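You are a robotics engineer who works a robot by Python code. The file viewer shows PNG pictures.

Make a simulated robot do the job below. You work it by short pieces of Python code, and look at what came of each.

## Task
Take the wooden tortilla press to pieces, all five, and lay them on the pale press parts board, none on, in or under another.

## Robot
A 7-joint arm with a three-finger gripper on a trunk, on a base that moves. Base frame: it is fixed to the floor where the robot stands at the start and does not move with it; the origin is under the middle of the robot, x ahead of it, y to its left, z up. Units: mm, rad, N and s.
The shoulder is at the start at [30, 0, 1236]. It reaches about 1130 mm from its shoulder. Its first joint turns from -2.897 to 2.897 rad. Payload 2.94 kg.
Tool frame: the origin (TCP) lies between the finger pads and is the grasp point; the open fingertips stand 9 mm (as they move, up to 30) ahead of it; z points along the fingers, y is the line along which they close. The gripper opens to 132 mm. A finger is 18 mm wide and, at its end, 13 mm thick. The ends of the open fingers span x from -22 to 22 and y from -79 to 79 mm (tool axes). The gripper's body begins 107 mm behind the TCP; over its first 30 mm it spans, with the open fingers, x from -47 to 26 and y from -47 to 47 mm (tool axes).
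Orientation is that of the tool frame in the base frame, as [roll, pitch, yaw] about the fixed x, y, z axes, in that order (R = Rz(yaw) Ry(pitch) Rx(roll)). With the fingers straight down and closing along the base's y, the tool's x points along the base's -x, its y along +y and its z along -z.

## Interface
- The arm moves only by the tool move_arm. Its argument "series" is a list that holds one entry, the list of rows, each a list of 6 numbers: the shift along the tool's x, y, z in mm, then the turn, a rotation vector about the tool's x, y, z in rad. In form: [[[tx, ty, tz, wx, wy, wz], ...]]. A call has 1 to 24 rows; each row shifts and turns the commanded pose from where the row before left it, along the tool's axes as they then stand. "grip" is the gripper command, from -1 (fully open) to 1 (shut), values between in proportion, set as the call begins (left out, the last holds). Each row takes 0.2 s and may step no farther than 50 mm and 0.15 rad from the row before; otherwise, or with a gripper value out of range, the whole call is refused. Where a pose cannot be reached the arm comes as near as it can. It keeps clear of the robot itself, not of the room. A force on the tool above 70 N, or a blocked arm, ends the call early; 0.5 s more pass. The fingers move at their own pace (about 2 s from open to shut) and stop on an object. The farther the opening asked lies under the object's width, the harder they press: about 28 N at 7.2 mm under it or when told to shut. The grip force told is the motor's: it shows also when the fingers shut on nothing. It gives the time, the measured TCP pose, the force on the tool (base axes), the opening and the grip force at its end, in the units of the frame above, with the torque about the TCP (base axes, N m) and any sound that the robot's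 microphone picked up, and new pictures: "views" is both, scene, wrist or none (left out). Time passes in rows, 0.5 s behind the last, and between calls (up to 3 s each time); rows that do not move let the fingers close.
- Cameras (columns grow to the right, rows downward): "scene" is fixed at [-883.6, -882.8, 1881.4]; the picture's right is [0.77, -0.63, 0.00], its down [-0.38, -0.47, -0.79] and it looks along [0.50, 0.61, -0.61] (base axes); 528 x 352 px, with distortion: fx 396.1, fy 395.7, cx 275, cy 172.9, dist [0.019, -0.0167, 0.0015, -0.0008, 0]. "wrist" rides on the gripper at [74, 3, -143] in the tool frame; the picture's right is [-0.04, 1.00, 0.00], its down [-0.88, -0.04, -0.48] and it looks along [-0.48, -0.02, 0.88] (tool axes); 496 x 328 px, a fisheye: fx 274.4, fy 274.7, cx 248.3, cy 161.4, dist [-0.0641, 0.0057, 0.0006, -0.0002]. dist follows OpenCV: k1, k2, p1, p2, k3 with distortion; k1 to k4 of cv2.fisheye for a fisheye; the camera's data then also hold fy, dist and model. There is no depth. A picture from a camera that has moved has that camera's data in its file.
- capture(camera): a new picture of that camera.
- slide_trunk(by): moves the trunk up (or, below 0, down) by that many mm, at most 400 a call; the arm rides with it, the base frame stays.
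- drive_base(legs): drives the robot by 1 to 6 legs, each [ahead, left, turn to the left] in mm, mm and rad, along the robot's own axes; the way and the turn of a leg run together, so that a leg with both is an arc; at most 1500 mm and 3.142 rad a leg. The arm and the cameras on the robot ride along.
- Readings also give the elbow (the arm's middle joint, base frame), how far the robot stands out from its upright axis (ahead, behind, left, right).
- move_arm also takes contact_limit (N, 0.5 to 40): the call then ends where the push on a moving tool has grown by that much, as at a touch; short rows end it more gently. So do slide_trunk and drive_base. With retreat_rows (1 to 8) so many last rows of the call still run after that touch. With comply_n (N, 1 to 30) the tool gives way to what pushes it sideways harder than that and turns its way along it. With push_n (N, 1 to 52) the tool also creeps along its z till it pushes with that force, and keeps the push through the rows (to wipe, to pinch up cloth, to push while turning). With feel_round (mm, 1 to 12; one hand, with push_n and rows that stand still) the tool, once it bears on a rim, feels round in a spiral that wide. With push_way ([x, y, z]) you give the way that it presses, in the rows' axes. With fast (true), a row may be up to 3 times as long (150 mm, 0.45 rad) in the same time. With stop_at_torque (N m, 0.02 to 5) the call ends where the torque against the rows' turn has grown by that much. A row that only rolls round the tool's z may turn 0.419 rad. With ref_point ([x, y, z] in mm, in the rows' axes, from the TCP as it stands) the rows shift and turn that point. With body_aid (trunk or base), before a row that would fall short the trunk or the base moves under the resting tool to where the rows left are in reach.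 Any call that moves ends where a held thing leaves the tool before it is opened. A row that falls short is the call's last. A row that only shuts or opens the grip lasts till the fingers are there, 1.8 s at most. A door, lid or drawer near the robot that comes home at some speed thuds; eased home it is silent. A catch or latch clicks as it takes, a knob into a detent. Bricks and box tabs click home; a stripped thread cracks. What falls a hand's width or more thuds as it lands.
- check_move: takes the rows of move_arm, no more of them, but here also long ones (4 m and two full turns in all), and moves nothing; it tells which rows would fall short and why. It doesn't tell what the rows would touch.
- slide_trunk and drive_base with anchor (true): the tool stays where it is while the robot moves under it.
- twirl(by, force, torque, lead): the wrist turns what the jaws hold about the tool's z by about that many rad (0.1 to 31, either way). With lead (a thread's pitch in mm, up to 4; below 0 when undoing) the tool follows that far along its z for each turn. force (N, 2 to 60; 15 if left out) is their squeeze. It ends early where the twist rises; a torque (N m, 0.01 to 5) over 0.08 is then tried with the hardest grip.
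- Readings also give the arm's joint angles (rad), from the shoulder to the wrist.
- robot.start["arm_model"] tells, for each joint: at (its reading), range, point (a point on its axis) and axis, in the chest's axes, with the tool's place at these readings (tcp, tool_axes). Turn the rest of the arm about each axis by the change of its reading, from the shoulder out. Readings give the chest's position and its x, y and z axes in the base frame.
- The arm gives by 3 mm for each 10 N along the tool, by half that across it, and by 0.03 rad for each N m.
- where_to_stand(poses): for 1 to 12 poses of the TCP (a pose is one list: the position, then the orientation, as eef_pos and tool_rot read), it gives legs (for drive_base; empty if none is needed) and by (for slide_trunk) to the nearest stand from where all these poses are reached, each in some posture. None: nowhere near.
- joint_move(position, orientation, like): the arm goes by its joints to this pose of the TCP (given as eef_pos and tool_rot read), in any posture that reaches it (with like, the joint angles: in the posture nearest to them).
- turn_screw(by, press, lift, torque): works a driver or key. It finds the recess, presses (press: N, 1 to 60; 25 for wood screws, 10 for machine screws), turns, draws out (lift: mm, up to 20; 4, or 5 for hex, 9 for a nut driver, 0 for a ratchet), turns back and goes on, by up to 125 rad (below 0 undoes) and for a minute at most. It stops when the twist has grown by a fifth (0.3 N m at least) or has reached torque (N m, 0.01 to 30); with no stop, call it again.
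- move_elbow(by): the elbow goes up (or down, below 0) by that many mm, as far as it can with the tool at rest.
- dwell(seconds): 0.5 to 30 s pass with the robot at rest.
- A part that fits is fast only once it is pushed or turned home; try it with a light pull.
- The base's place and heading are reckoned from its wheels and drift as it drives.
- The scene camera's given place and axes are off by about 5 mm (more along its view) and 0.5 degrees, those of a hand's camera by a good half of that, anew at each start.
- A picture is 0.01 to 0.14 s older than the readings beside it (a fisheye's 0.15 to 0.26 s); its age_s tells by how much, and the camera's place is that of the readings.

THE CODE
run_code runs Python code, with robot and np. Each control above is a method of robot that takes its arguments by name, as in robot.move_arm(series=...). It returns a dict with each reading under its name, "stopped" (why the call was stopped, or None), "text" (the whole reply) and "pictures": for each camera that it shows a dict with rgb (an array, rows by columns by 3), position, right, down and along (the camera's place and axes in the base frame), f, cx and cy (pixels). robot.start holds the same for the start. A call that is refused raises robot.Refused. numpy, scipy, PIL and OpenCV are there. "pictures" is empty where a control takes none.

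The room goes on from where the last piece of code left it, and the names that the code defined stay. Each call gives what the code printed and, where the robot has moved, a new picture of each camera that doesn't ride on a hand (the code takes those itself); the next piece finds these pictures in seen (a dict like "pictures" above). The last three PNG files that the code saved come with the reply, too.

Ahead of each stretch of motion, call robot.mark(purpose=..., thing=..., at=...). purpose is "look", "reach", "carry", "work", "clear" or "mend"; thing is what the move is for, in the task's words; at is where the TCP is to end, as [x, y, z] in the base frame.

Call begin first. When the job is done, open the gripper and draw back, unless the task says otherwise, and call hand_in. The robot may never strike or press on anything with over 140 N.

Request:
begin()

```text
The code runs in /workdir/runs/start0.
t: 0.0
eef_pos: [337.5, -368.1, 1236.0]
tool_rot: [3.14, 0.0, 3.141]
wrist_force: [-0.7, 0.0, 0.0]
torque: [0.01, 0.01, 0.02]
opening: 131.9
grip_force: 0.0
joint angles: [0.876, -0.038, 0.311, 1.787, 0.002, 1.079, -0.876]
elbow: [89.7, -69.2, 1661.8]
trunk travel left (down, up): [-300.0, 240.0]
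robot x, y, heading: [-1.5, -0.7, 0.005]
stands out: [400.0, 270.0, 270.0, 456.0]
chest position: [3.1, -1.8, 1235.0]
chest axes: [[1.0, 0.0, -0.0024], [0.0, 1.0, 0.0013], [0.0024, -0.0013, 1.0]]
at 0 s; pictures: scene
```

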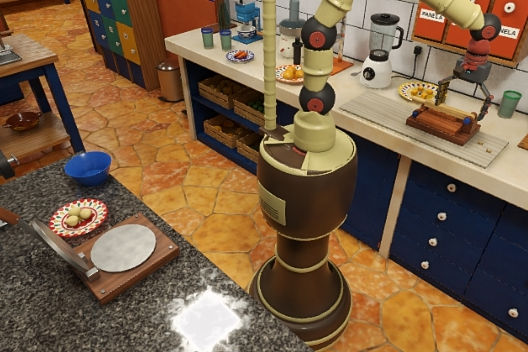

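```python
import numpy as np, cv2, json
from PIL import Image
print(robot.start.keys())
print(robot.start['arm_model'])
print(robot.start['text'])
s=robot.capture(camera='scene')
w=robot.capture(camera='wrist')
print(s['text']);print(w['text'])
sp=s['pictures']['scene']; wp=w['pictures']['wrist']
print({k:v for k,v in sp.items() if k!='rgb'})
print({k:v for k,v in wp.items() if k!='rgb'})
Image.fromarray(sp['rgb']).crop((330,30,528,190)).resize((1188,960),Image.LANCZOS).save('s.png')
Image.fromarray(wp['rgb']).resize((1488,984),Image.LANCZOS).save('w.png')
```

```text
dict_keys(['stopped', 'text', 't', 'eef_pos', 'tool_rot', 'wrist_force', 'torque', 'opening', 'grip_force', 'joint angles', 'elbow', 'trunk travel left (down, up)', 'robot x, y, heading', 'stands out', 'chest position', 'chest axes', 'pictures', 'arm_model'])
{'at': [0.87668, -0.03752, 0.31084, 1.78809, 0.00087, 1.07931, -0.87703], 'range': [[-2.86234, 2.86234], [-1.46608, 2.05949], [-0.45379, 1.65806], [0.03491, 2.56563], [-2.86234, 2.86234], [-2.00713, 2.00713], [-3.00197, 3.00197]], 'point': [[27.5, 1.4, -176.9], [27.0, 1.6, 1.1], [21.1, 8.3, 224.6], [84.8, -68.5, 428.9], [172.0, -173.2, 403.7], [330.7, -363.6, 272.1], [331.0, -363.8, 202.1]], 'axis': [[0.0024, -0.0013, -1.0], [0.7686, 0.6398, 0.001], [0.7686, 0.6398, 0.001], [0.7686, 0.6398, 0.001], [0.5655, -0.6786, -0.4688], [0.7688, 0.6394, 0.0018], [0.0037, -0.0016, -1.0]], 'slides': [False, False, False, False, False, False, False], 'tcp': [331.7, -364.1, 4.1], 'tool_axes': [[-1.0, 0.0, -0.0037], [0.0, 1.0, -0.0016], [0.0037, -0.0016, -1.0]]}
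t: 0.0
eef_pos: [337.5, -368.1, 1236.0]
tool_rot: [3.14, 0.0, 3.141]
wrist_force: [-0.7, 0.0, 0.0]
torque: [0.01, 0.01, 0.02]
opening: 131.9
grip_force: 0.0
joint angles: [0.876, -0.038, 0.311, 1.787, 0.002, 1.079, -0.876]
elbow: [89.7, -69.2, 1661.8]
trunk travel left (down, up): [-300.0, 240.0]
robot x, y, heading: [-1.5, -0.7, 0.005]
stands out: [400.0, 270.0, 270.0, 456.0]
chest position: [3.1, -1.8, 1235.0]
chest axes: [[1.0, 0.0, -0.0024], [0.0, 1.0, 0.0013], [0.0024, -0.0013, 1.0]]
taken
taken
{'position': array([-883.6, -882.8, 1881.4]), 'right': array([ 0.7748, -0.6322,  0.    ]), 'down': array([-0.3845, -0.4713, -0.7937]), 'along': array([ 0.5018,  0.615 , -0.6083]), 'f': 396.1, 'cx': 275.0, 'cy': 172.9, 'fy': 395.7, 'dist': array([ 0.019 , -0.0167,  0.0015, -0.0008,  0.    ]), 'model': 'radial', 'age_s': 0.032}
{'position': array([ 263.7, -362.6, 1380.4]), 'right': array([0.0425, 0.9991, 0.0021]), 'down': array([ 0.8792, -0.0383,  0.475 ]), 'along': array([ 0.4746, -0.0183, -0.8801]), 'f': 274.4, 'cx': 248.3, 'cy': 161.4, 'fy': 274.7, 'dist': array([-0.0641,  0.0057,  0.0006, -0.0002]), 'model': 'fisheye', 'age_s': 0.198}
at 0 s; pictures: s.png, w.png
```

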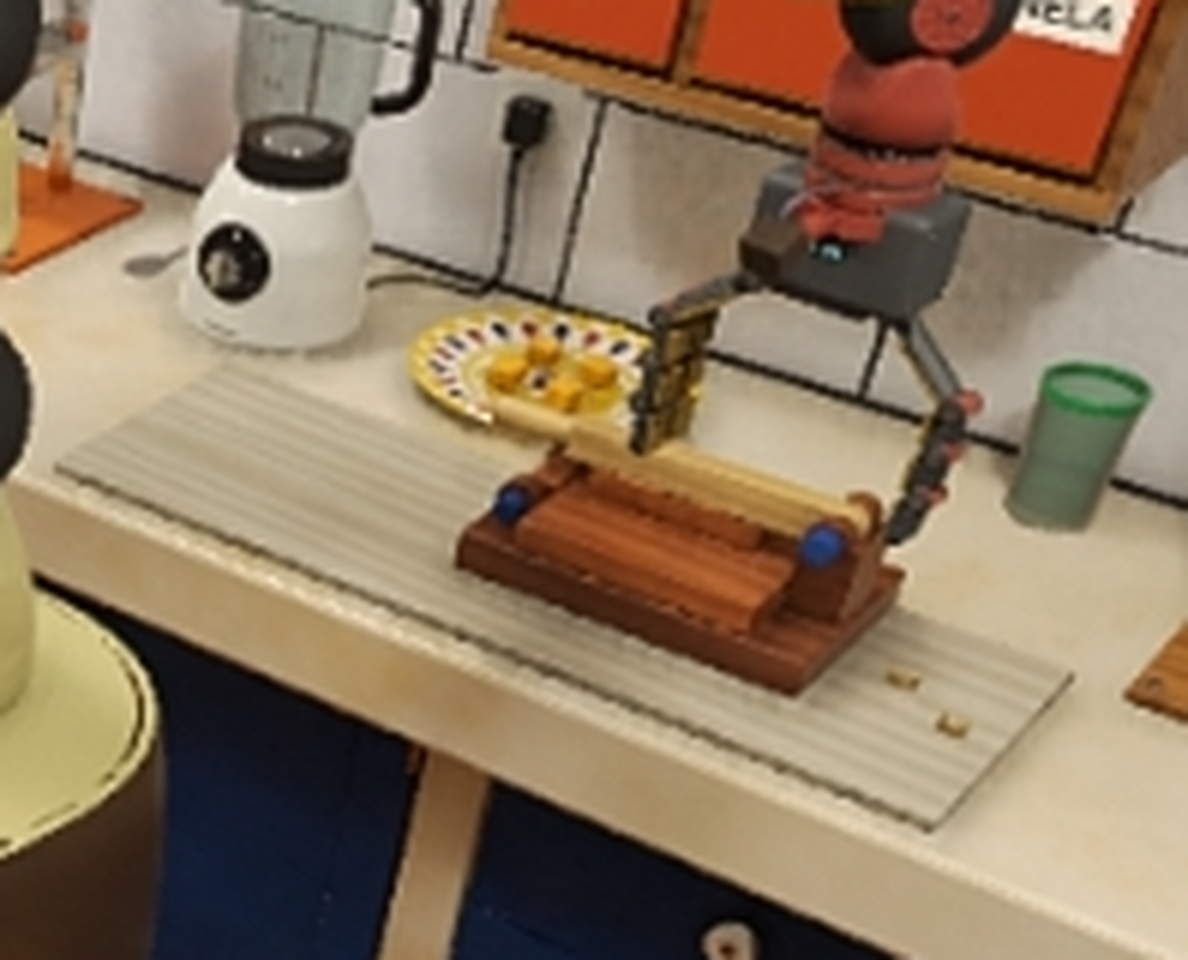

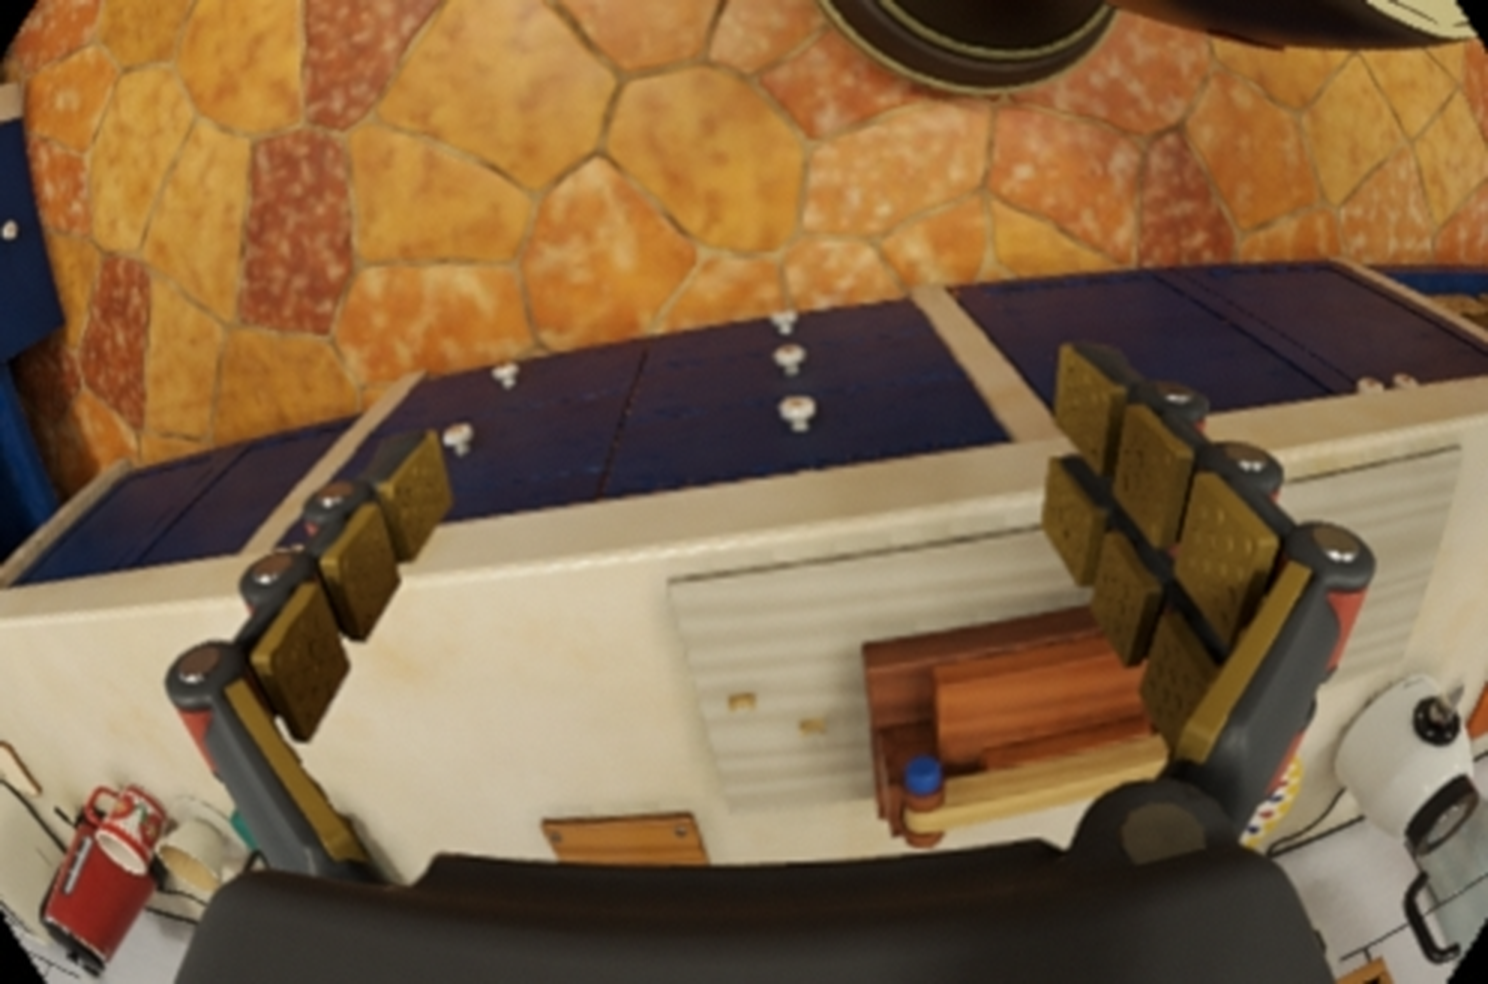

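```python
from scipy.spatial.transform import Rotation as Rot
def ray(p,u,v):
    K=np.array([[p['f'],0,p['cx']],[0,p.get('fy',p['f']),p['cy']],[0,0,1.]])
    pt=np.array([[[u,v]]],float)
    if p['model']=='fisheye': n=cv2.fisheye.undistortPoints(pt,K,np.array(p['dist']))[0,0]
    else: n=cv2.undistortPoints(pt,K,np.array(p['dist']))[0,0]
    d=n[0]*np.array(p['right'])+n[1]*np.array(p['down'])+np.array(p['along'])
    return np.array(p['position'],float),d/np.linalg.norm(d)
def proj(p,X):
    X=np.atleast_2d(np.array(X,float))-p['position']
    c=np.stack([X@p['right'],X@p['down'],X@p['along']],1)
    K=np.array([[p['f'],0,p['cx']],[0,p.get('fy',p['f']),p['cy']],[0,0,1.]])
    if p['model']=='fisheye': o=cv2.fisheye.projectPoints(c[None],np.zeros(3),np.zeros(3),K,np.array(p['dist']))[0]
    else: o=cv2.projectPoints(c,np.zeros(3),np.zeros(3),K,np.array(p['dist']))[0]
    return o.reshape(-1,2)
def onz(p,u,v,z):
    o,d=ray(p,u,v); return o+d*(z-o[2])/d[2]
def tri(*obs):
    A=np.zeros((3,3));b=np.zeros(3);rs=[]
    for p,u,v in obs:
        o,d=ray(p,u,v);M=np.eye(3)-np.outer(d,d);A+=M;b+=M@o;rs.append((o,M))
    X=np.linalg.solve(A,b)
    return X.round(1),[round(float(np.linalg.norm(M@(X-o))),1) for o,M in rs]
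def crop(p,box,k,name,grid=10,pts=None):
    x0,y0,x1,y1=box
    im=cv2.resize(p['rgb'][y0:y1,x0:x1],None,fx=k,fy=k,interpolation=cv2.INTER_CUBIC).copy()
    if grid:
      for x in range((x0+grid-1)//grid*grid,x1,grid):
        X=int((x-x0+.5)*k); cv2.line(im,(X,0),(X,8),(0,255,255),1); cv2.putText(im,str(x),(X-12,20),0,.38,(0,255,255),1)
        for y in range((y0+grid-1)//grid*grid,y1,grid):
            cv2.circle(im,(X,int((y-y0+.5)*k)),1,(0,255,255),-1)
      for y in range((y0+grid-1)//grid*grid,y1,grid):
        Y=int((y-y0+.5)*k); cv2.putText(im,str(y),(0,Y+4),0,.38,(0,255,255),1)
    if pts is not None:
        for q in proj(p,pts):
            cv2.drawMarker(im,(int((q[0]-x0+.5)*k),int((q[1]-y0+.5)*k)),(0,255,0),0,10,1)
    Image.fromarray(im).save(name)
sp0,wp0=sp,wp
S=lambda x,y:(sp0,330+x/6-.5,30+y/6-.5)
W=lambda x,y:(wp0,x/3-.5,y/3-.5)
for n,a,b in [('board near right',(930,828),(668,579)),('board far right',(1073,676),(727,810)),('board near left',(55,467),(1459,446)),('pin',(820,546),(923,774)),('c1',(952,724),(741,701)),('c2',(903,680),(812,725)),('base corner top',(797,665),(864,645)),('plate corner',(752,605),(936,668))]:
    print(n,tri(S(*a),W(*b)))
crop(sp0,(395,85,505,160),12,'s.png')
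crop(wp0,(215,185,425,295),7,'w.png')
```

```text
board near right (array([ 571.7, -425.9,  933.4]), [1.1, 1.1])
board far right (array([ 806. , -401.6,  944.2]), [1.6, 1.6])
board near left (array([507.6, 305.5, 912.5]), [8.7, 8.7])
pin (array([ 642.5, -269.5, 1053. ]), [1.5, 1.5])
c1 (array([ 667.5, -382.8,  952.9]), [0.2, 0.2])
c2 (array([ 696.3, -332. ,  951.7]), [0.2, 0.2])
base corner top (array([ 583.7, -303.3,  995.9]), [0.6, 0.6])
plate corner (array([ 578.4, -264. , 1027.2]), [1.2, 1.2])
at 0 s; pictures: s.png, w.png
```

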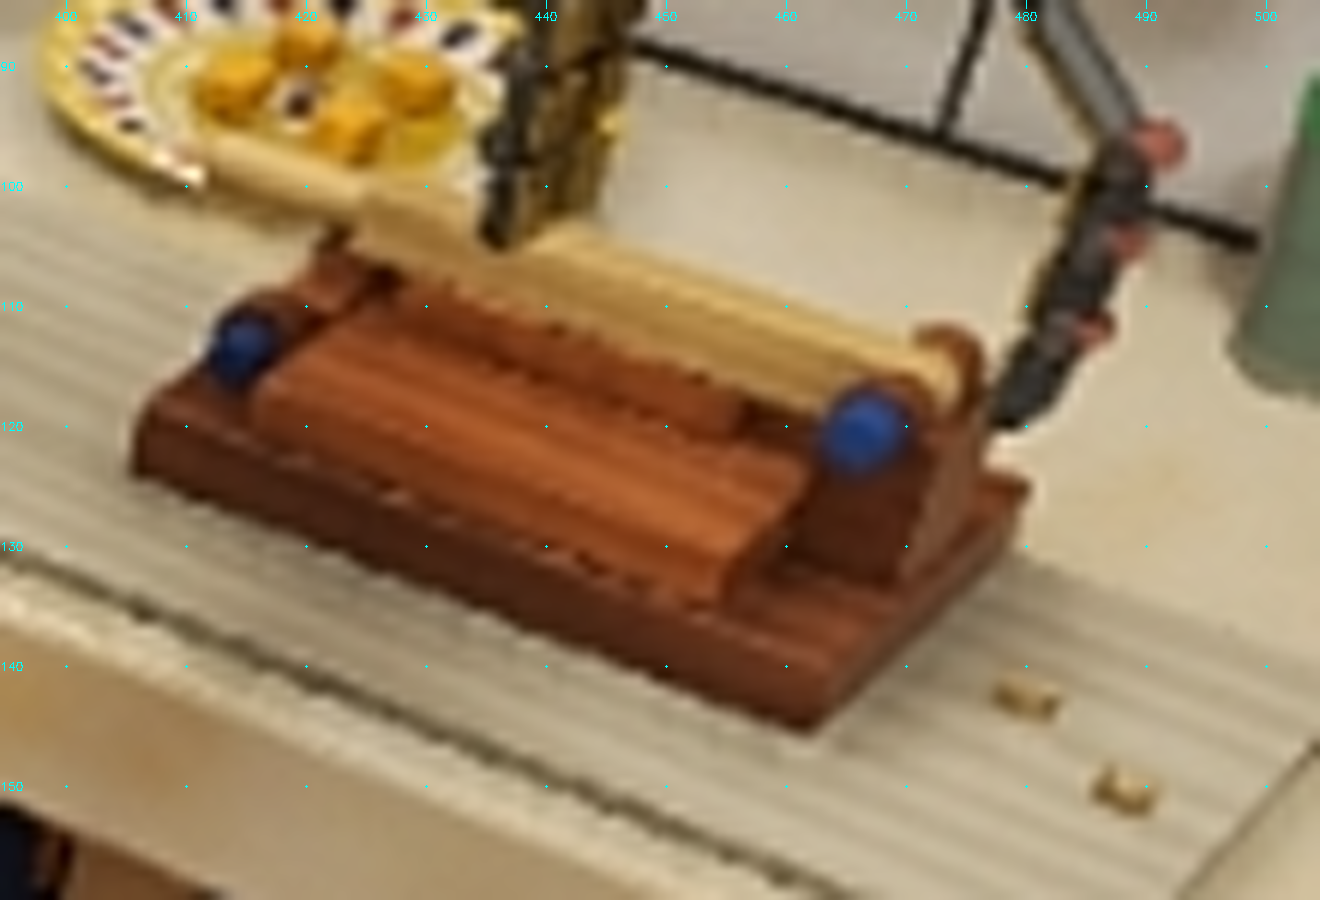

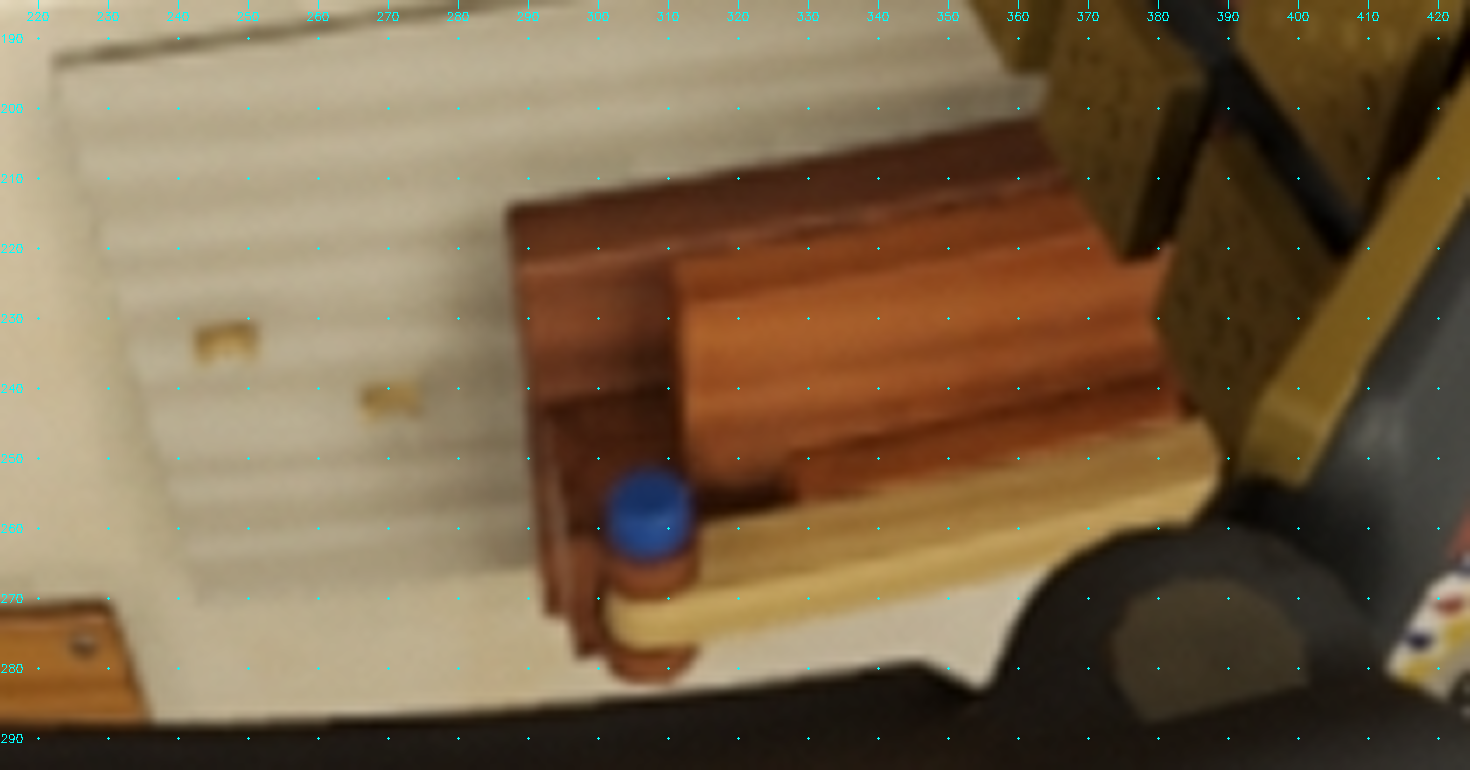

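```python
def Rof(r): return Rot.from_euler('xyz',r['tool_rot']).as_matrix()
def toolR(yaw,lean=0.,side=0.):
    R0=np.array([[-1,0,0],[0,1,0],[0,0,-1.]])
    return Rot.from_euler('z',yaw).as_matrix()@Rot.from_euler('x',side).as_matrix()@Rot.from_euler('y',-lean).as_matrix()@R0
print(toolR(0,.5))
cur={'p':np.array(robot.start['eef_pos'],float),'R':Rof(robot.start)}
def rows_from(poses,p=None,R=None):
    p=cur['p'] if p is None else p; R=cur['R'] if R is None else R
    rows=[]
    for q,Q in poses:
        rows.append([float(x) for x in np.r_[R.T@(q-p),Rot.from_matrix(R.T@Q).as_rotvec()]]); p,R=q,Q
    return rows
def path(wps,step=40,astep=.12,blend=25,ease=True,n=None):
    # polyline through the waypoints, corners rounded, eased at both ends
    P=[cur['p']]+[np.array(w[0],float) for w in wps]; Rs=[cur['R']]
    for w in wps: Rs.append(Rs[-1] if len(w)<2 or w[1] is None else w[1])
    dp=[];dq=[];L=[0]
    for i in range(len(P)-1):
        rv=Rot.from_matrix(Rs[i].T@Rs[i+1]).as_rotvec()
        l=max(np.linalg.norm(P[i+1]-P[i]),np.linalg.norm(rv)/astep*step,1e-3); L.append(L[-1]+l)
    def at(s):
        s=min(max(s,0),L[-1]); i=min(np.searchsorted(L,s,side='right')-1,len(P)-2); t=(s-L[i])/(L[i+1]-L[i])
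        rv=Rot.from_matrix(Rs[i].T@Rs[i+1]).as_rotvec()
        return P[i]+t*(P[i+1]-P[i]),Rs[i]@Rot.from_rotvec(rv*t).as_matrix()
    N=n or int(np.ceil(L[-1]/step))+(2 if ease else 0)
    wv=np.ones(N)
    if ease and N>=4: wv[0]=.4;wv[1]=.8;wv[-1]=.3;wv[-2]=.7
    ss=np.cumsum(wv)/wv.sum()*L[-1]; out=[]
    for s in ss:
        b=min(blend,s,L[-1]-s); q=np.mean([at(s+k*b)[0] for k in np.linspace(-1,1,9)],0)
        out.append((q,at(s)[1]))
    return out
log=[]
def show(r):
    print({k:r.get(k) for k in ['t','eef_pos','tool_rot','wrist_force','torque','opening','grip_force','stopped','joint angles']})
def go(poses,opening=None,still=0,**kw):
    rows=rows_from(poses)+[[0.]*6]*still
    if opening is not None: kw['grip']=float(np.clip(1-opening/66,-1,1))
    r=robot.move_arm(series=[rows],**kw); log.append(r)
    if r['stopped']: cur['p']=np.array(r['eef_pos'],float);cur['R']=Rof(r)
    elif poses: cur['p'],cur['R']=poses[-1]
    print(r['text']); print('cmd',cur['p'].round(1),'err',(np.array(r['eef_pos'])-cur['p']).round(1),Rot.from_matrix(Rof(r)@cur['R'].T).as_rotvec().round(3))
    return r
def wcap(): return robot.capture(camera='wrist')['pictures']['wrist']
def scap(): return robot.capture(camera='scene')['pictures']['scene']
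ps=path([((520,-280,1165),toolR(.1,.40))])
print(robot.check_move(series=[rows_from(ps)])['text'])
robot.mark(purpose='reach',thing='lever pin of the tortilla press',at=[520,-280,1165])
r=go(ps,opening=48)
wp1=wcap(); sp1=scap()
crop(wp1,(0,0,496,328),3,'w.png',grid=20)
crop(sp1,(335,70,525,180),7,'s.png')
```

```text
[[-0.87758256  0.          0.47942554]
 [ 0.          1.          0.        ]
 [-0.47942554  0.         -0.87758256]]
every row is in reach
t: 2.8
eef_pos: [518.6, -278.9, 1166.4]
tool_rot: [3.141, 0.399, -3.044]
wrist_force: [-0.3, -0.1, -0.4]
torque: [0.0, -0.03, -0.03]
opening: 48.5
grip_force: 0.1
joint angles: [0.648, -0.012, 0.45, 1.815, 0.461, 0.635, -1.084]
elbow: [135.5, -79.3, 1643.4]
joints allow a turn about the tool's z of: [4.014, -1.92]
trunk travel left (down, up): [-300.0, 240.0]
robot x, y, heading: [-1.5, -0.7, 0.005]
stands out: [547.0, 270.0, 271.0, 355.0]
chest position: [4.3, -0.8, 1235.4]
chest axes: [[1.0, 0.0, -0.003], [0.0, 1.0, 0.0008], [0.003, -0.0008, 1.0]]
cmd [ 520. -280. 1165.] err [-1.4  1.1  1.4] [ 0.     0.001 -0.002]
at 3 s; pictures: scene, w.png, s.png
```

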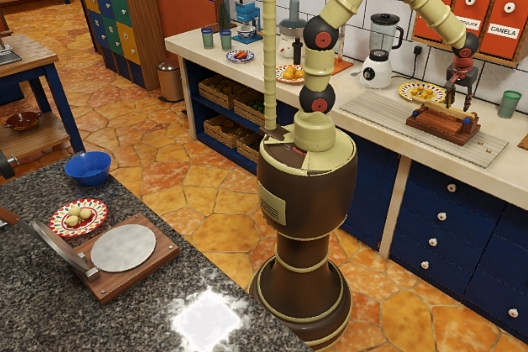

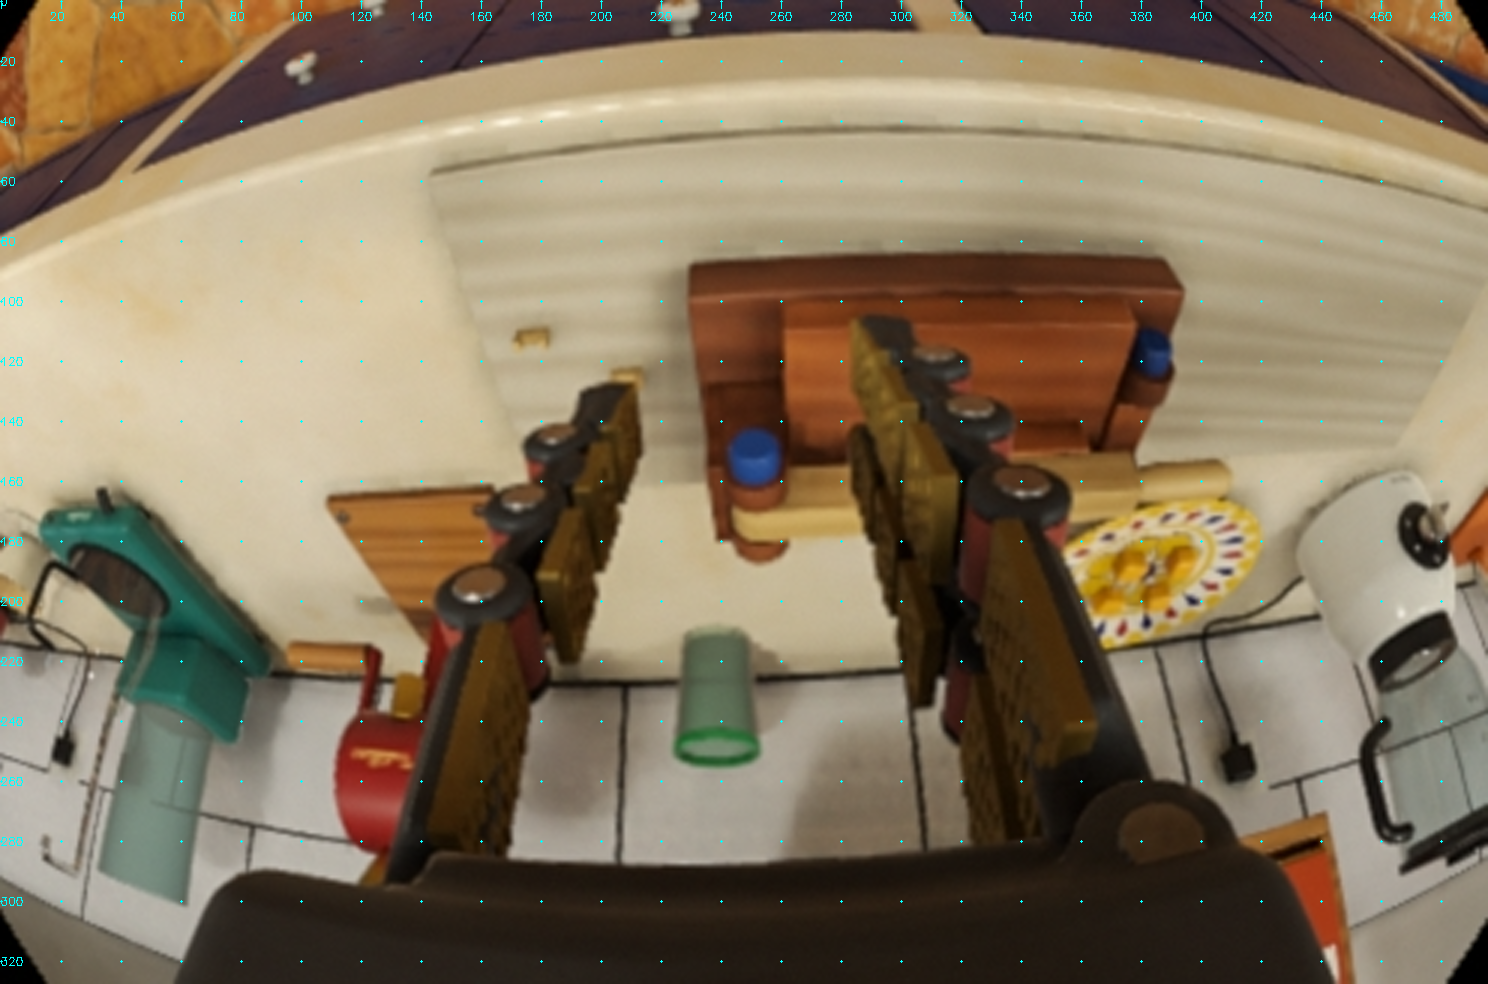

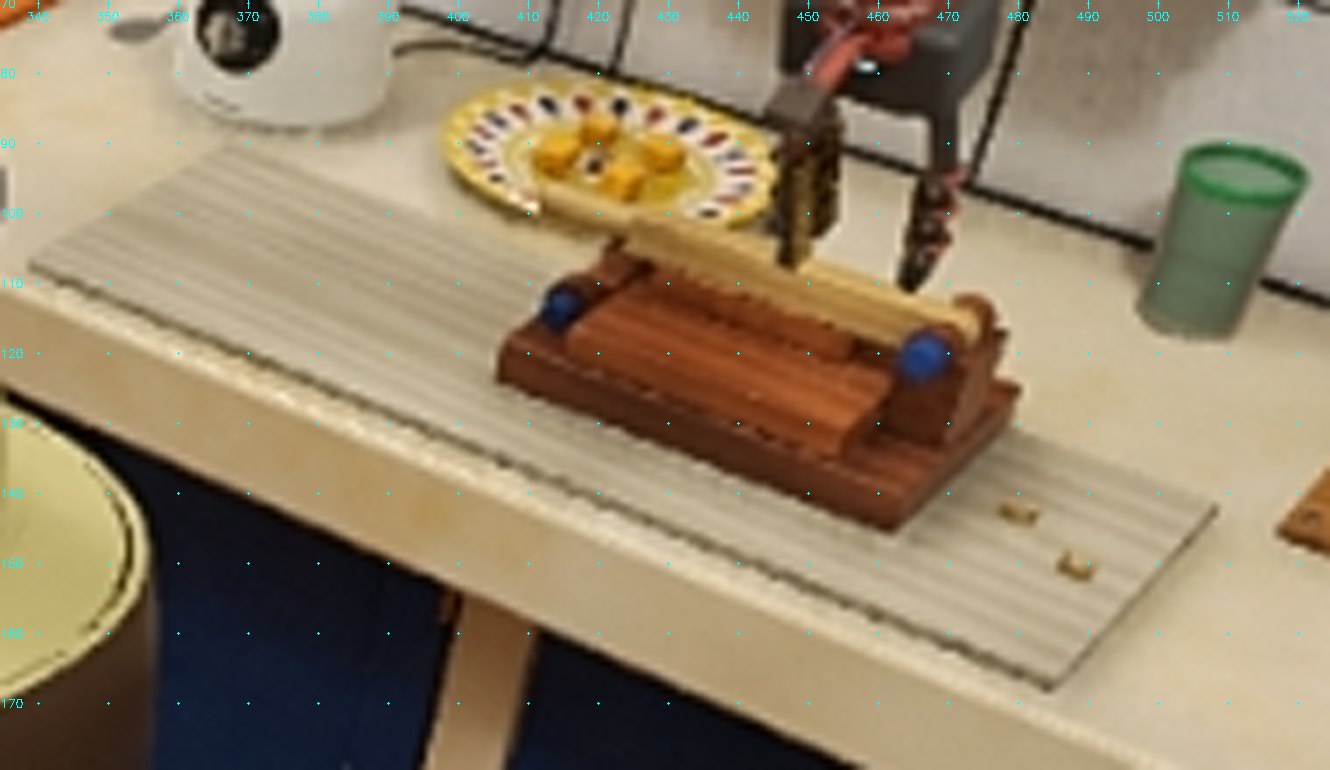

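```python
crop(wp1,(140,45,310,195),7,'a.png')
crop(wp1,(300,70,430,190),9,'b.png')
crop(wp0,(280,200,400,290),11,'c.png',grid=5)
print({k:v for k,v in wp1.items() if k!='rgb'})
```

```text
{'position': array([ 394.3, -286.1, 1271.2]), 'right': array([-0.0555,  0.9983,  0.0153]), 'down': array([0.6264, 0.0228, 0.7791]), 'along': array([ 0.7775,  0.0528, -0.6266]), 'f': 274.4, 'cx': 248.3, 'cy': 161.4, 'fy': 274.7, 'dist': array([-0.0641,  0.0057,  0.0006, -0.0002]), 'model': 'fisheye', 'age_s': 0.205}
at 3 s; pictures: a.png, b.png, c.png
```

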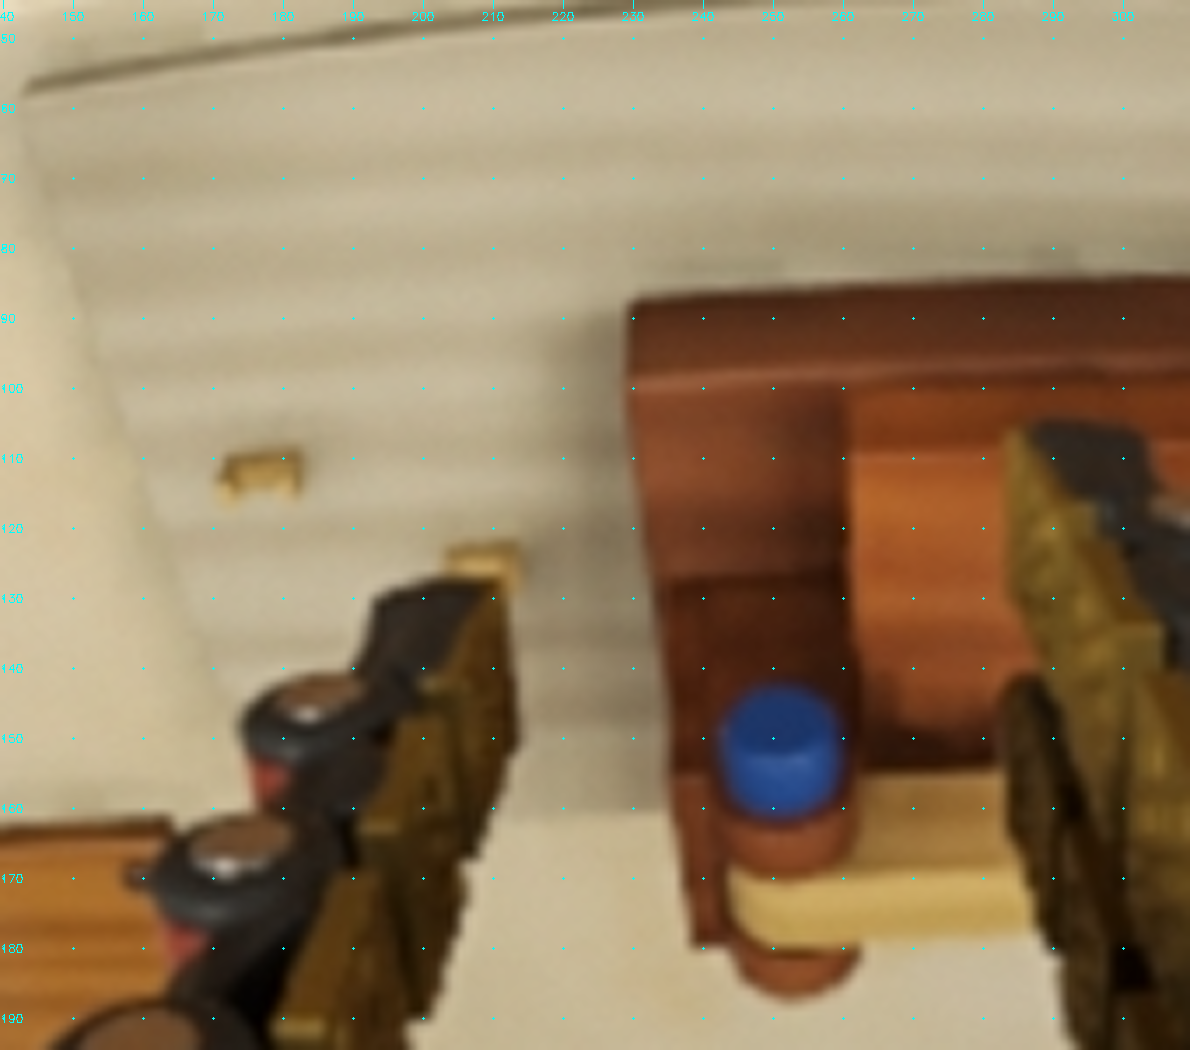

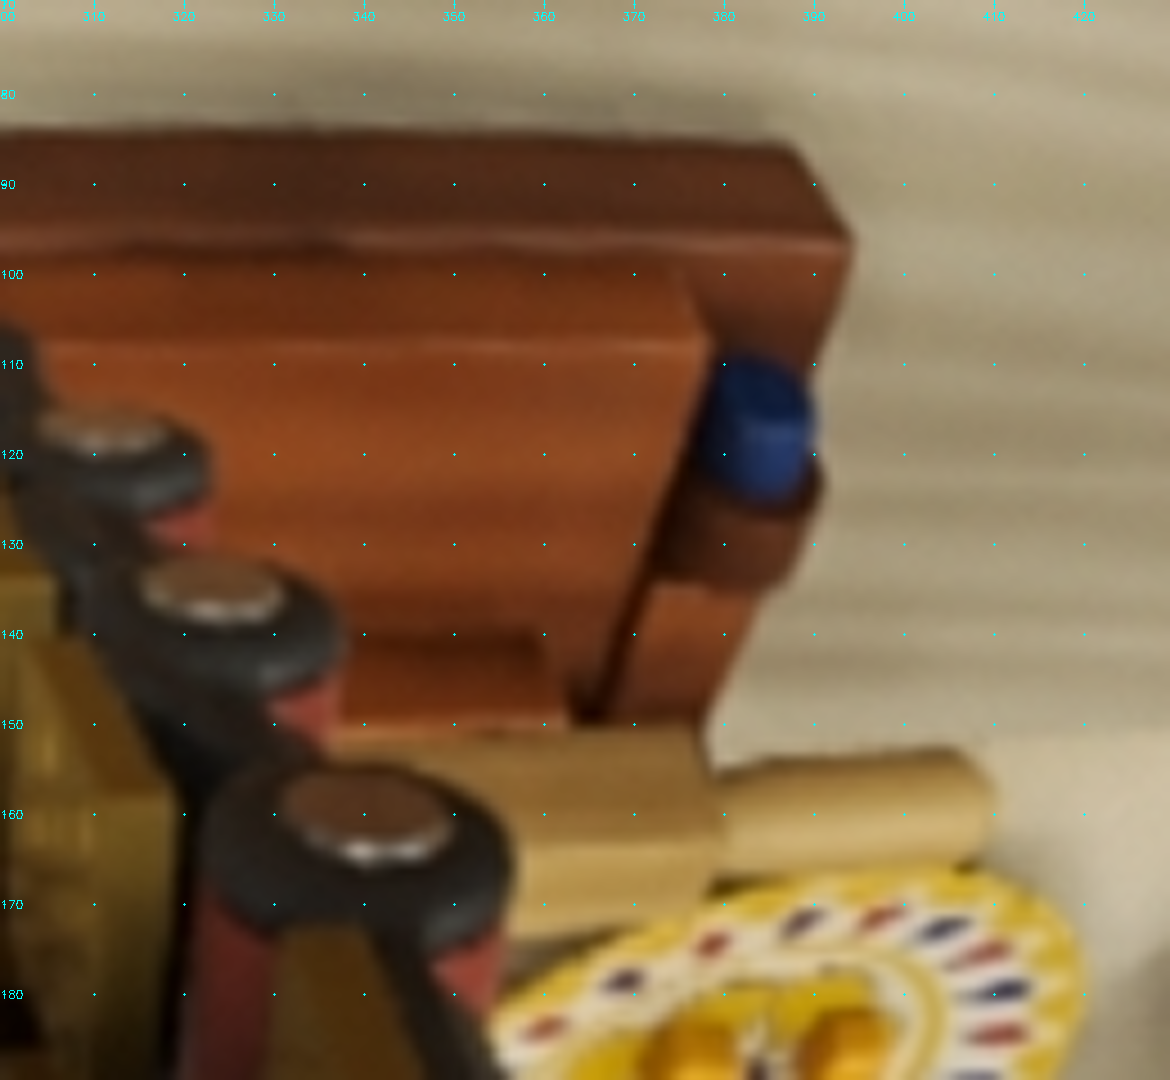

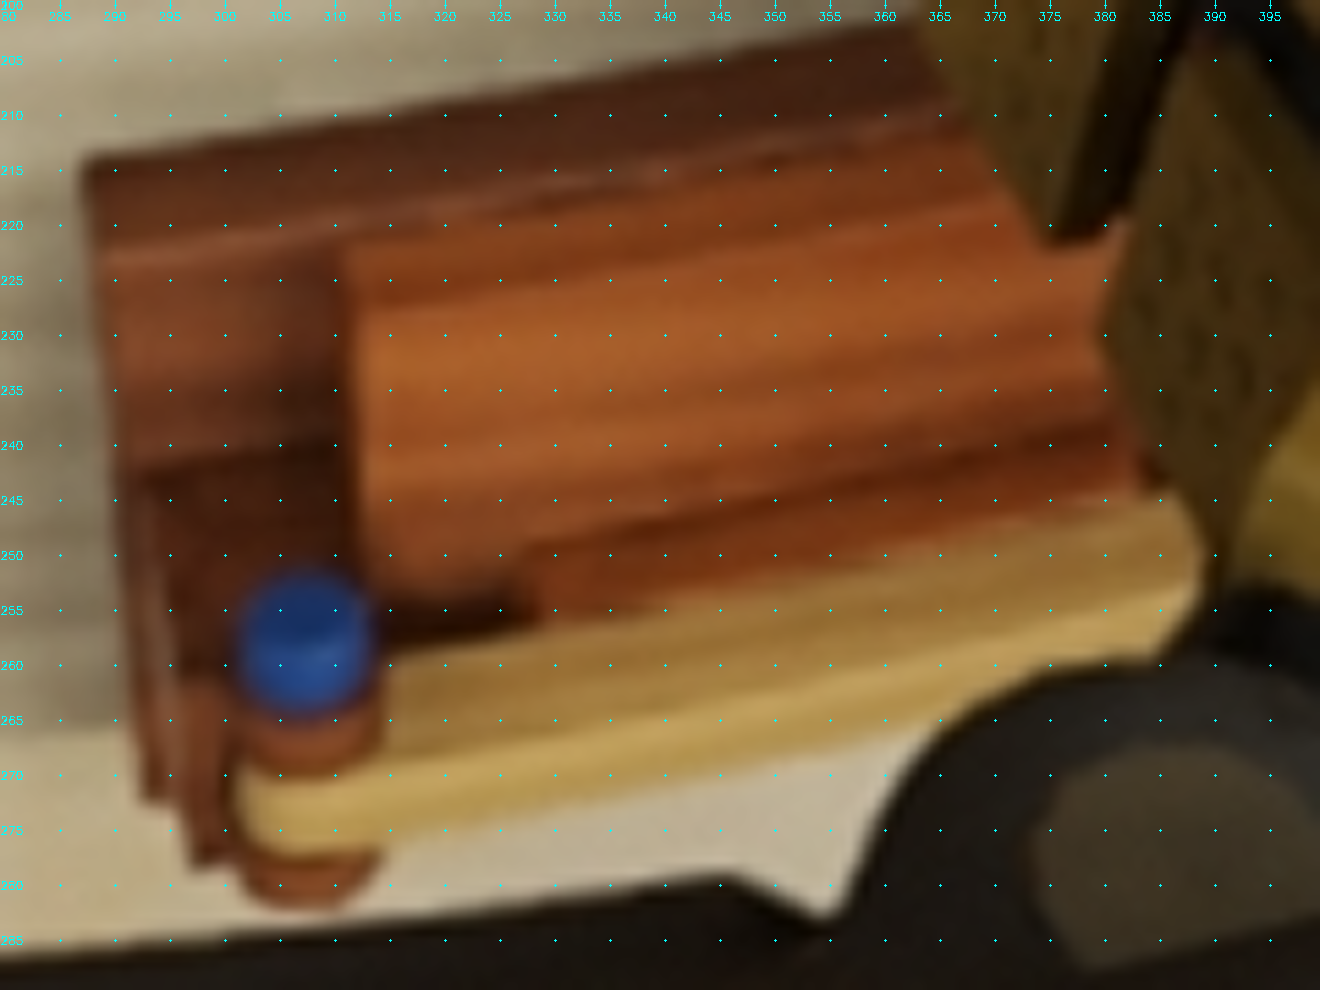

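```python
from scipy.optimize import least_squares
def adj(p,e):
    q=dict(p); A=np.stack([p['right'],p['down'],p['along']],1)
    B=A@Rot.from_rotvec(e[3:]).as_matrix()
    q['position']=np.array(p['position'])+A@e[:3]; q['right'],q['down'],q['along']=B.T; return q
# press frame: origin = base front-right corner at z=0, u depth, v left
P0=dict(ox=600,oy=-303,yaw=.1,zb=945,zt=975,L=260,D=160,pu=8,pv0=42,pv1=230,pz=998,lu=35,lv=30,lz=1055,hu=20,hv=245,hz=992,
        bx=571,by=-426,byaw=.1,BD=240,BL=700,r1u=100,r1v=30,r2u=130,r2v=80,rz=950,cu=55,cv0=6)
def frame(m):
    c,s=np.cos(m['yaw']),np.sin(m['yaw']); return lambda u,v,z:np.array([m['ox']+c*u-s*v,m['oy']+s*u+c*v,z])
def bframe(m):
    c,s=np.cos(m['byaw']),np.sin(m['byaw']); return lambda u,v,z:np.array([m['bx']+c*u-s*v,m['by']+s*u+c*v,z])
def pts(m):
    F=frame(m);B=bframe(m)
    return dict(frb=F(0,0,m['zb']),frt=F(0,0,m['zt']),flb=F(0,m['L'],m['zb']),flt=F(0,m['L'],m['zt']),brt=F(m['D'],0,m['zt']),
      prt=F(m['pu'],m['pv0'],m['pz']),plt=F(m['pu'],m['pv1'],m['pz']),prb=F(m['pu'],m['pv0'],m['zt']),lp=F(m['lu'],m['lv'],m['lz']),hp=F(m['hu'],m['hv'],m['hz']),
      bnr=B(0,0,m['zb']),bfr=B(m['BD'],0,m['zb']),bnl=B(0,m['BL'],m['zb']),bfl=B(m['BD'],m['BL'],m['zb']),r1=B(m['r1u'],m['r1v'],m['rz']),r2=B(m['r2u'],m['r2v'],m['rz']),ch=F(m['cu'],m['cv0'],m['zt']))
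cams={'s':sp0,'w0':wp0,'w1':wp1}
obs=[('frb','w0',286.8,213.8),('frb','w1',229.3,87.5),('frb','s',462,145.5),
('frt','w0',288.3,223),('frt','w1',229.3,99.5),('frt','s',463.5,139.5),
('flb','w1',387.5,85.5),('flb','s',405.5,123.8),('flt','w1',394.3,96.3),('flt','s',406.3,118.7),
('brt','w0',292.5,273),('brt','s',480.3,124.6),
('prt','w0',312,228),('prt','w1',261,109),('prt','s',454.7,131),('plt','w1',378,108),('plt','s',415.3,117.3),
('prb','w0',310.7,222),('prb','w1',260.5,101),
('lp','w0',307.3,255),('lp','w1',251,147.5),('lp','s',465.5,121),('hp','w1',384,112.7),('hp','s',414,114.2),
('bnr','w0',222.2,193.4),('bnr','w1',143,57.7),('bnr','s',484.5,167.3),('bfr','w0',242.5,270.3),('bfr','s',508.3,142.2),
('bnl','w0',486,149),('bnl','s',338.6,107.3),('bfl','s',367.7,90.2),('bfl','w1',464.5,148),
('r1','w0',246.8,233.3),('r1','w1',177,112),('r1','s',488.3,150.3),('r2','w0',270.3,241.5),('r2','w1',208.6,125),('r2','s',480,142.7),
('ch','w0',292,242.5),('ch','w1',235,127.5),('ch','s',469.5,133.3)]
def fit(P0,pts,obs,cams,verbose=True):
    keys=list(P0); wn=[k for k in cams if k[0]=='w']
    def un(x):
        m=dict(zip(keys,x)); e=x[len(keys):]
        cs={k:(adj(c,e[:6]) if k[0]=='s' else adj(adj(c,e[6:12]),e[12+6*wn.index(k):18+6*wn.index(k)])) for k,c in cams.items()}
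        return m,e,cs
    sig=np.r_[[5,5,8],[.008]*3,[2.5]*3,[.004]*3,([.5]*3+[.0015]*3)*len(wn)]
    def res(x):
        m,e,cs=un(x);X=pts(m)
        return np.r_[np.concatenate([(proj(cs[o[1]],X[o[0]])[0]-o[2:4])/(o[4] if len(o)>4 else .5) for o in obs]),e/sig,(x[:len(keys)]-np.array(list(P0.values())))/200]
    x0=np.r_[list(P0.values()),np.zeros(len(sig))]
    o=least_squares(res,x0,loss='soft_l1',x_scale='jac'); m,e,cs=un(o.x)
    sd=np.sqrt(np.diag(np.linalg.inv(o.jac.T@o.jac)))
    if verbose:
        print(' '.join(f'{k}={m[k]:.{3 if "yaw" in k else 1}f}({sd[i]:.{3 if "yaw" in k else 1}f})' for i,k in enumerate(keys)));print(e[:12].round(4))
        rr=o.fun[:2*len(obs)].reshape(-1,2); print([(ob[0],ob[1],r.round(1).tolist()) for ob,r in zip(obs,rr) if np.abs(r).max()>1.6])
    return m,e,cs
m,e,cs=fit(P0,pts,obs,cams)
for k,v in pts(m).items(): print(k,v.round(1))
# fingers in the tool frame
def toolcam(p,r):
    R=Rof(r);q=dict(p);q['position']=R.T@(np.array(p['position'])-r['eef_pos'])
    for k in('right','down','along'):q[k]=R.T@p[k]
    return q
tc=toolcam(wp1,log[-1]);print({k:tc[k] for k in('position','right','down','along')})
def onplane(p,u,v,n,c):
    o,d=ray(p,u,v);n=np.array(n,float);return (o+d*(c-o@n)/(d@n)).round(1)
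for n,u,v,x in [('single tip near',211.5,127.5,9),('single tip far',213.7,151,-9),('single pad rear',200,143,9),('double tip near',283.3,106,22),('double tip far',283.7,129,4),('dbl rear',296,133,22),('dbl2 tip',282.5,143,-4),('dbl2 tip far',283.5,163,-22)]:
    print(n,onplane(tc,u,v,[1,0,0],x))
```

```text
ox=650.5(4.0) oy=-295.3(3.3) yaw=0.113(0.006) zb=913.7(4.4) zt=945.3(4.1) L=273.0(2.4) D=177.8(2.7) pu=6.8(1.1) pv0=47.4(0.8) pv1=234.2(2.2) pz=965.2(4.1) lu=37.2(5.1) lv=29.3(0.9) lz=1011.9(5.5) hu=14.9(5.3) hv=246.2(4.0) hz=969.8(6.5) bx=588.7(3.9) by=-431.6(3.7) byaw=0.109(0.006) BD=255.5(2.8) BL=730.1(5.6) r1u=115.1(3.0) r1v=32.8(1.3) r2u=151.6(3.3) r2v=83.1(1.3) rz=918.4(4.6) cu=60.7(1.5) cv0=3.4(0.9)
[ 2.3207e+00  1.5530e+00  4.5040e-01 -4.9000e-03  2.3000e-03  9.1000e-03
  6.8780e-01  8.3330e-01 -6.4850e-01  2.1000e-03 -2.6000e-03  5.1000e-03]
[('plt', 'w1', [0.0, -2.0]), ('bnr', 'w1', [-1.9, -0.9]), ('bnr', 's', [0.9, -2.2]), ('bfr', 's', [-0.5, -2.1]), ('ch', 's', [-0.9, 2.1])]
frb [ 650.5 -295.3  913.7]
frt [ 650.5 -295.3  945.3]
flb [619.6 -24.  913.7]
flt [619.6 -24.  945.3]
brt [ 827.2 -275.1  945.3]
prt [ 652.  -247.4  965.2]
plt [630.8 -61.8 965.2]
prb [ 652.  -247.4  945.3]
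lp [ 684.2 -262.  1011.9]
hp [637.5 -48.9 969.8]
bnr [ 588.7 -431.6  913.7]
bfr [ 842.7 -403.7  913.7]
bnl [509.1 294.2 913.7]
bfl [763.1 322.1 913.7]
r1 [ 699.6 -386.4  918.4]
r2 [ 730.4 -332.5  918.4]
ch [ 710.4 -285.1  945.3]
{'position': array([  73.92317216,    5.03165532, -144.89795396]), 'right': array([-0.04467831,  0.998956  ,  0.00282481]), 'down': array([-0.87917489, -0.03806211, -0.47486462]), 'along': array([-0.47432662, -0.02373067,  0.87998452])}
single tip near [  9.  -23.   25.2]
single tip far [ -9.  -23.4  26.2]
single pad rear [  9.  -26.8   0.7]
double tip near [22.  24.9 25.2]
double tip far [ 4.  25.8 29.7]
dbl rear [ 22.   25.9 -21. ]
dbl2 tip [-4.  24.4 24.1]
dbl2 tip far [-22.   25.8  28.6]
at 3 s; pictures: none, as the robot has not moved
```

```python
ps=path([((640,-266,1112),toolR(.113,.42))],step=35)
robot.mark(purpose='reach',thing='lever pin of the tortilla press',at=[640,-266,1112])
r=go(ps)
c=robot.capture(camera='wrist');wp2=c['pictures']['wrist']; sp2=scap()
crop(wp2,(0,0,496,328),3,'w.png',grid=20)
crop(wp2,(130,10,300,170),7,'a.png',pts=list(pts(m).values()))
crop(wp2,(320,20,470,160),8,'b.png',pts=list(pts(m).values()))
```

```text
t: 4.5
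eef_pos: [638.4, -263.7, 1113.9]
tool_rot: [3.141, 0.419, -3.028]
wrist_force: [-0.9, 0.0, 0.9]
torque: [-0.06, 0.0, -0.01]
opening: 48.5
grip_force: 0.0
joint angles: [0.506, 0.232, 0.454, 1.597, 0.464, 0.553, -0.979]
elbow: [225.4, -109.3, 1599.3]
joints allow a turn about the tool's z of: [4.014, -2.094]
trunk travel left (down, up): [-300.0, 240.0]
robot x, y, heading: [-1.5, -0.7, 0.005]
stands out: [668.0, 270.0, 271.0, 342.0]
chest position: [5.3, -1.1, 1236.2]
chest axes: [[1.0, 0.0, -0.0044], [0.0, 1.0, 0.0009], [0.0044, -0.0009, 1.0]]
cmd [ 640. -266. 1112.] err [-1.6  2.3  1.9] [0.    0.001 0.001]
at 4 s; pictures: scene, w.png, a.png, b.png
```

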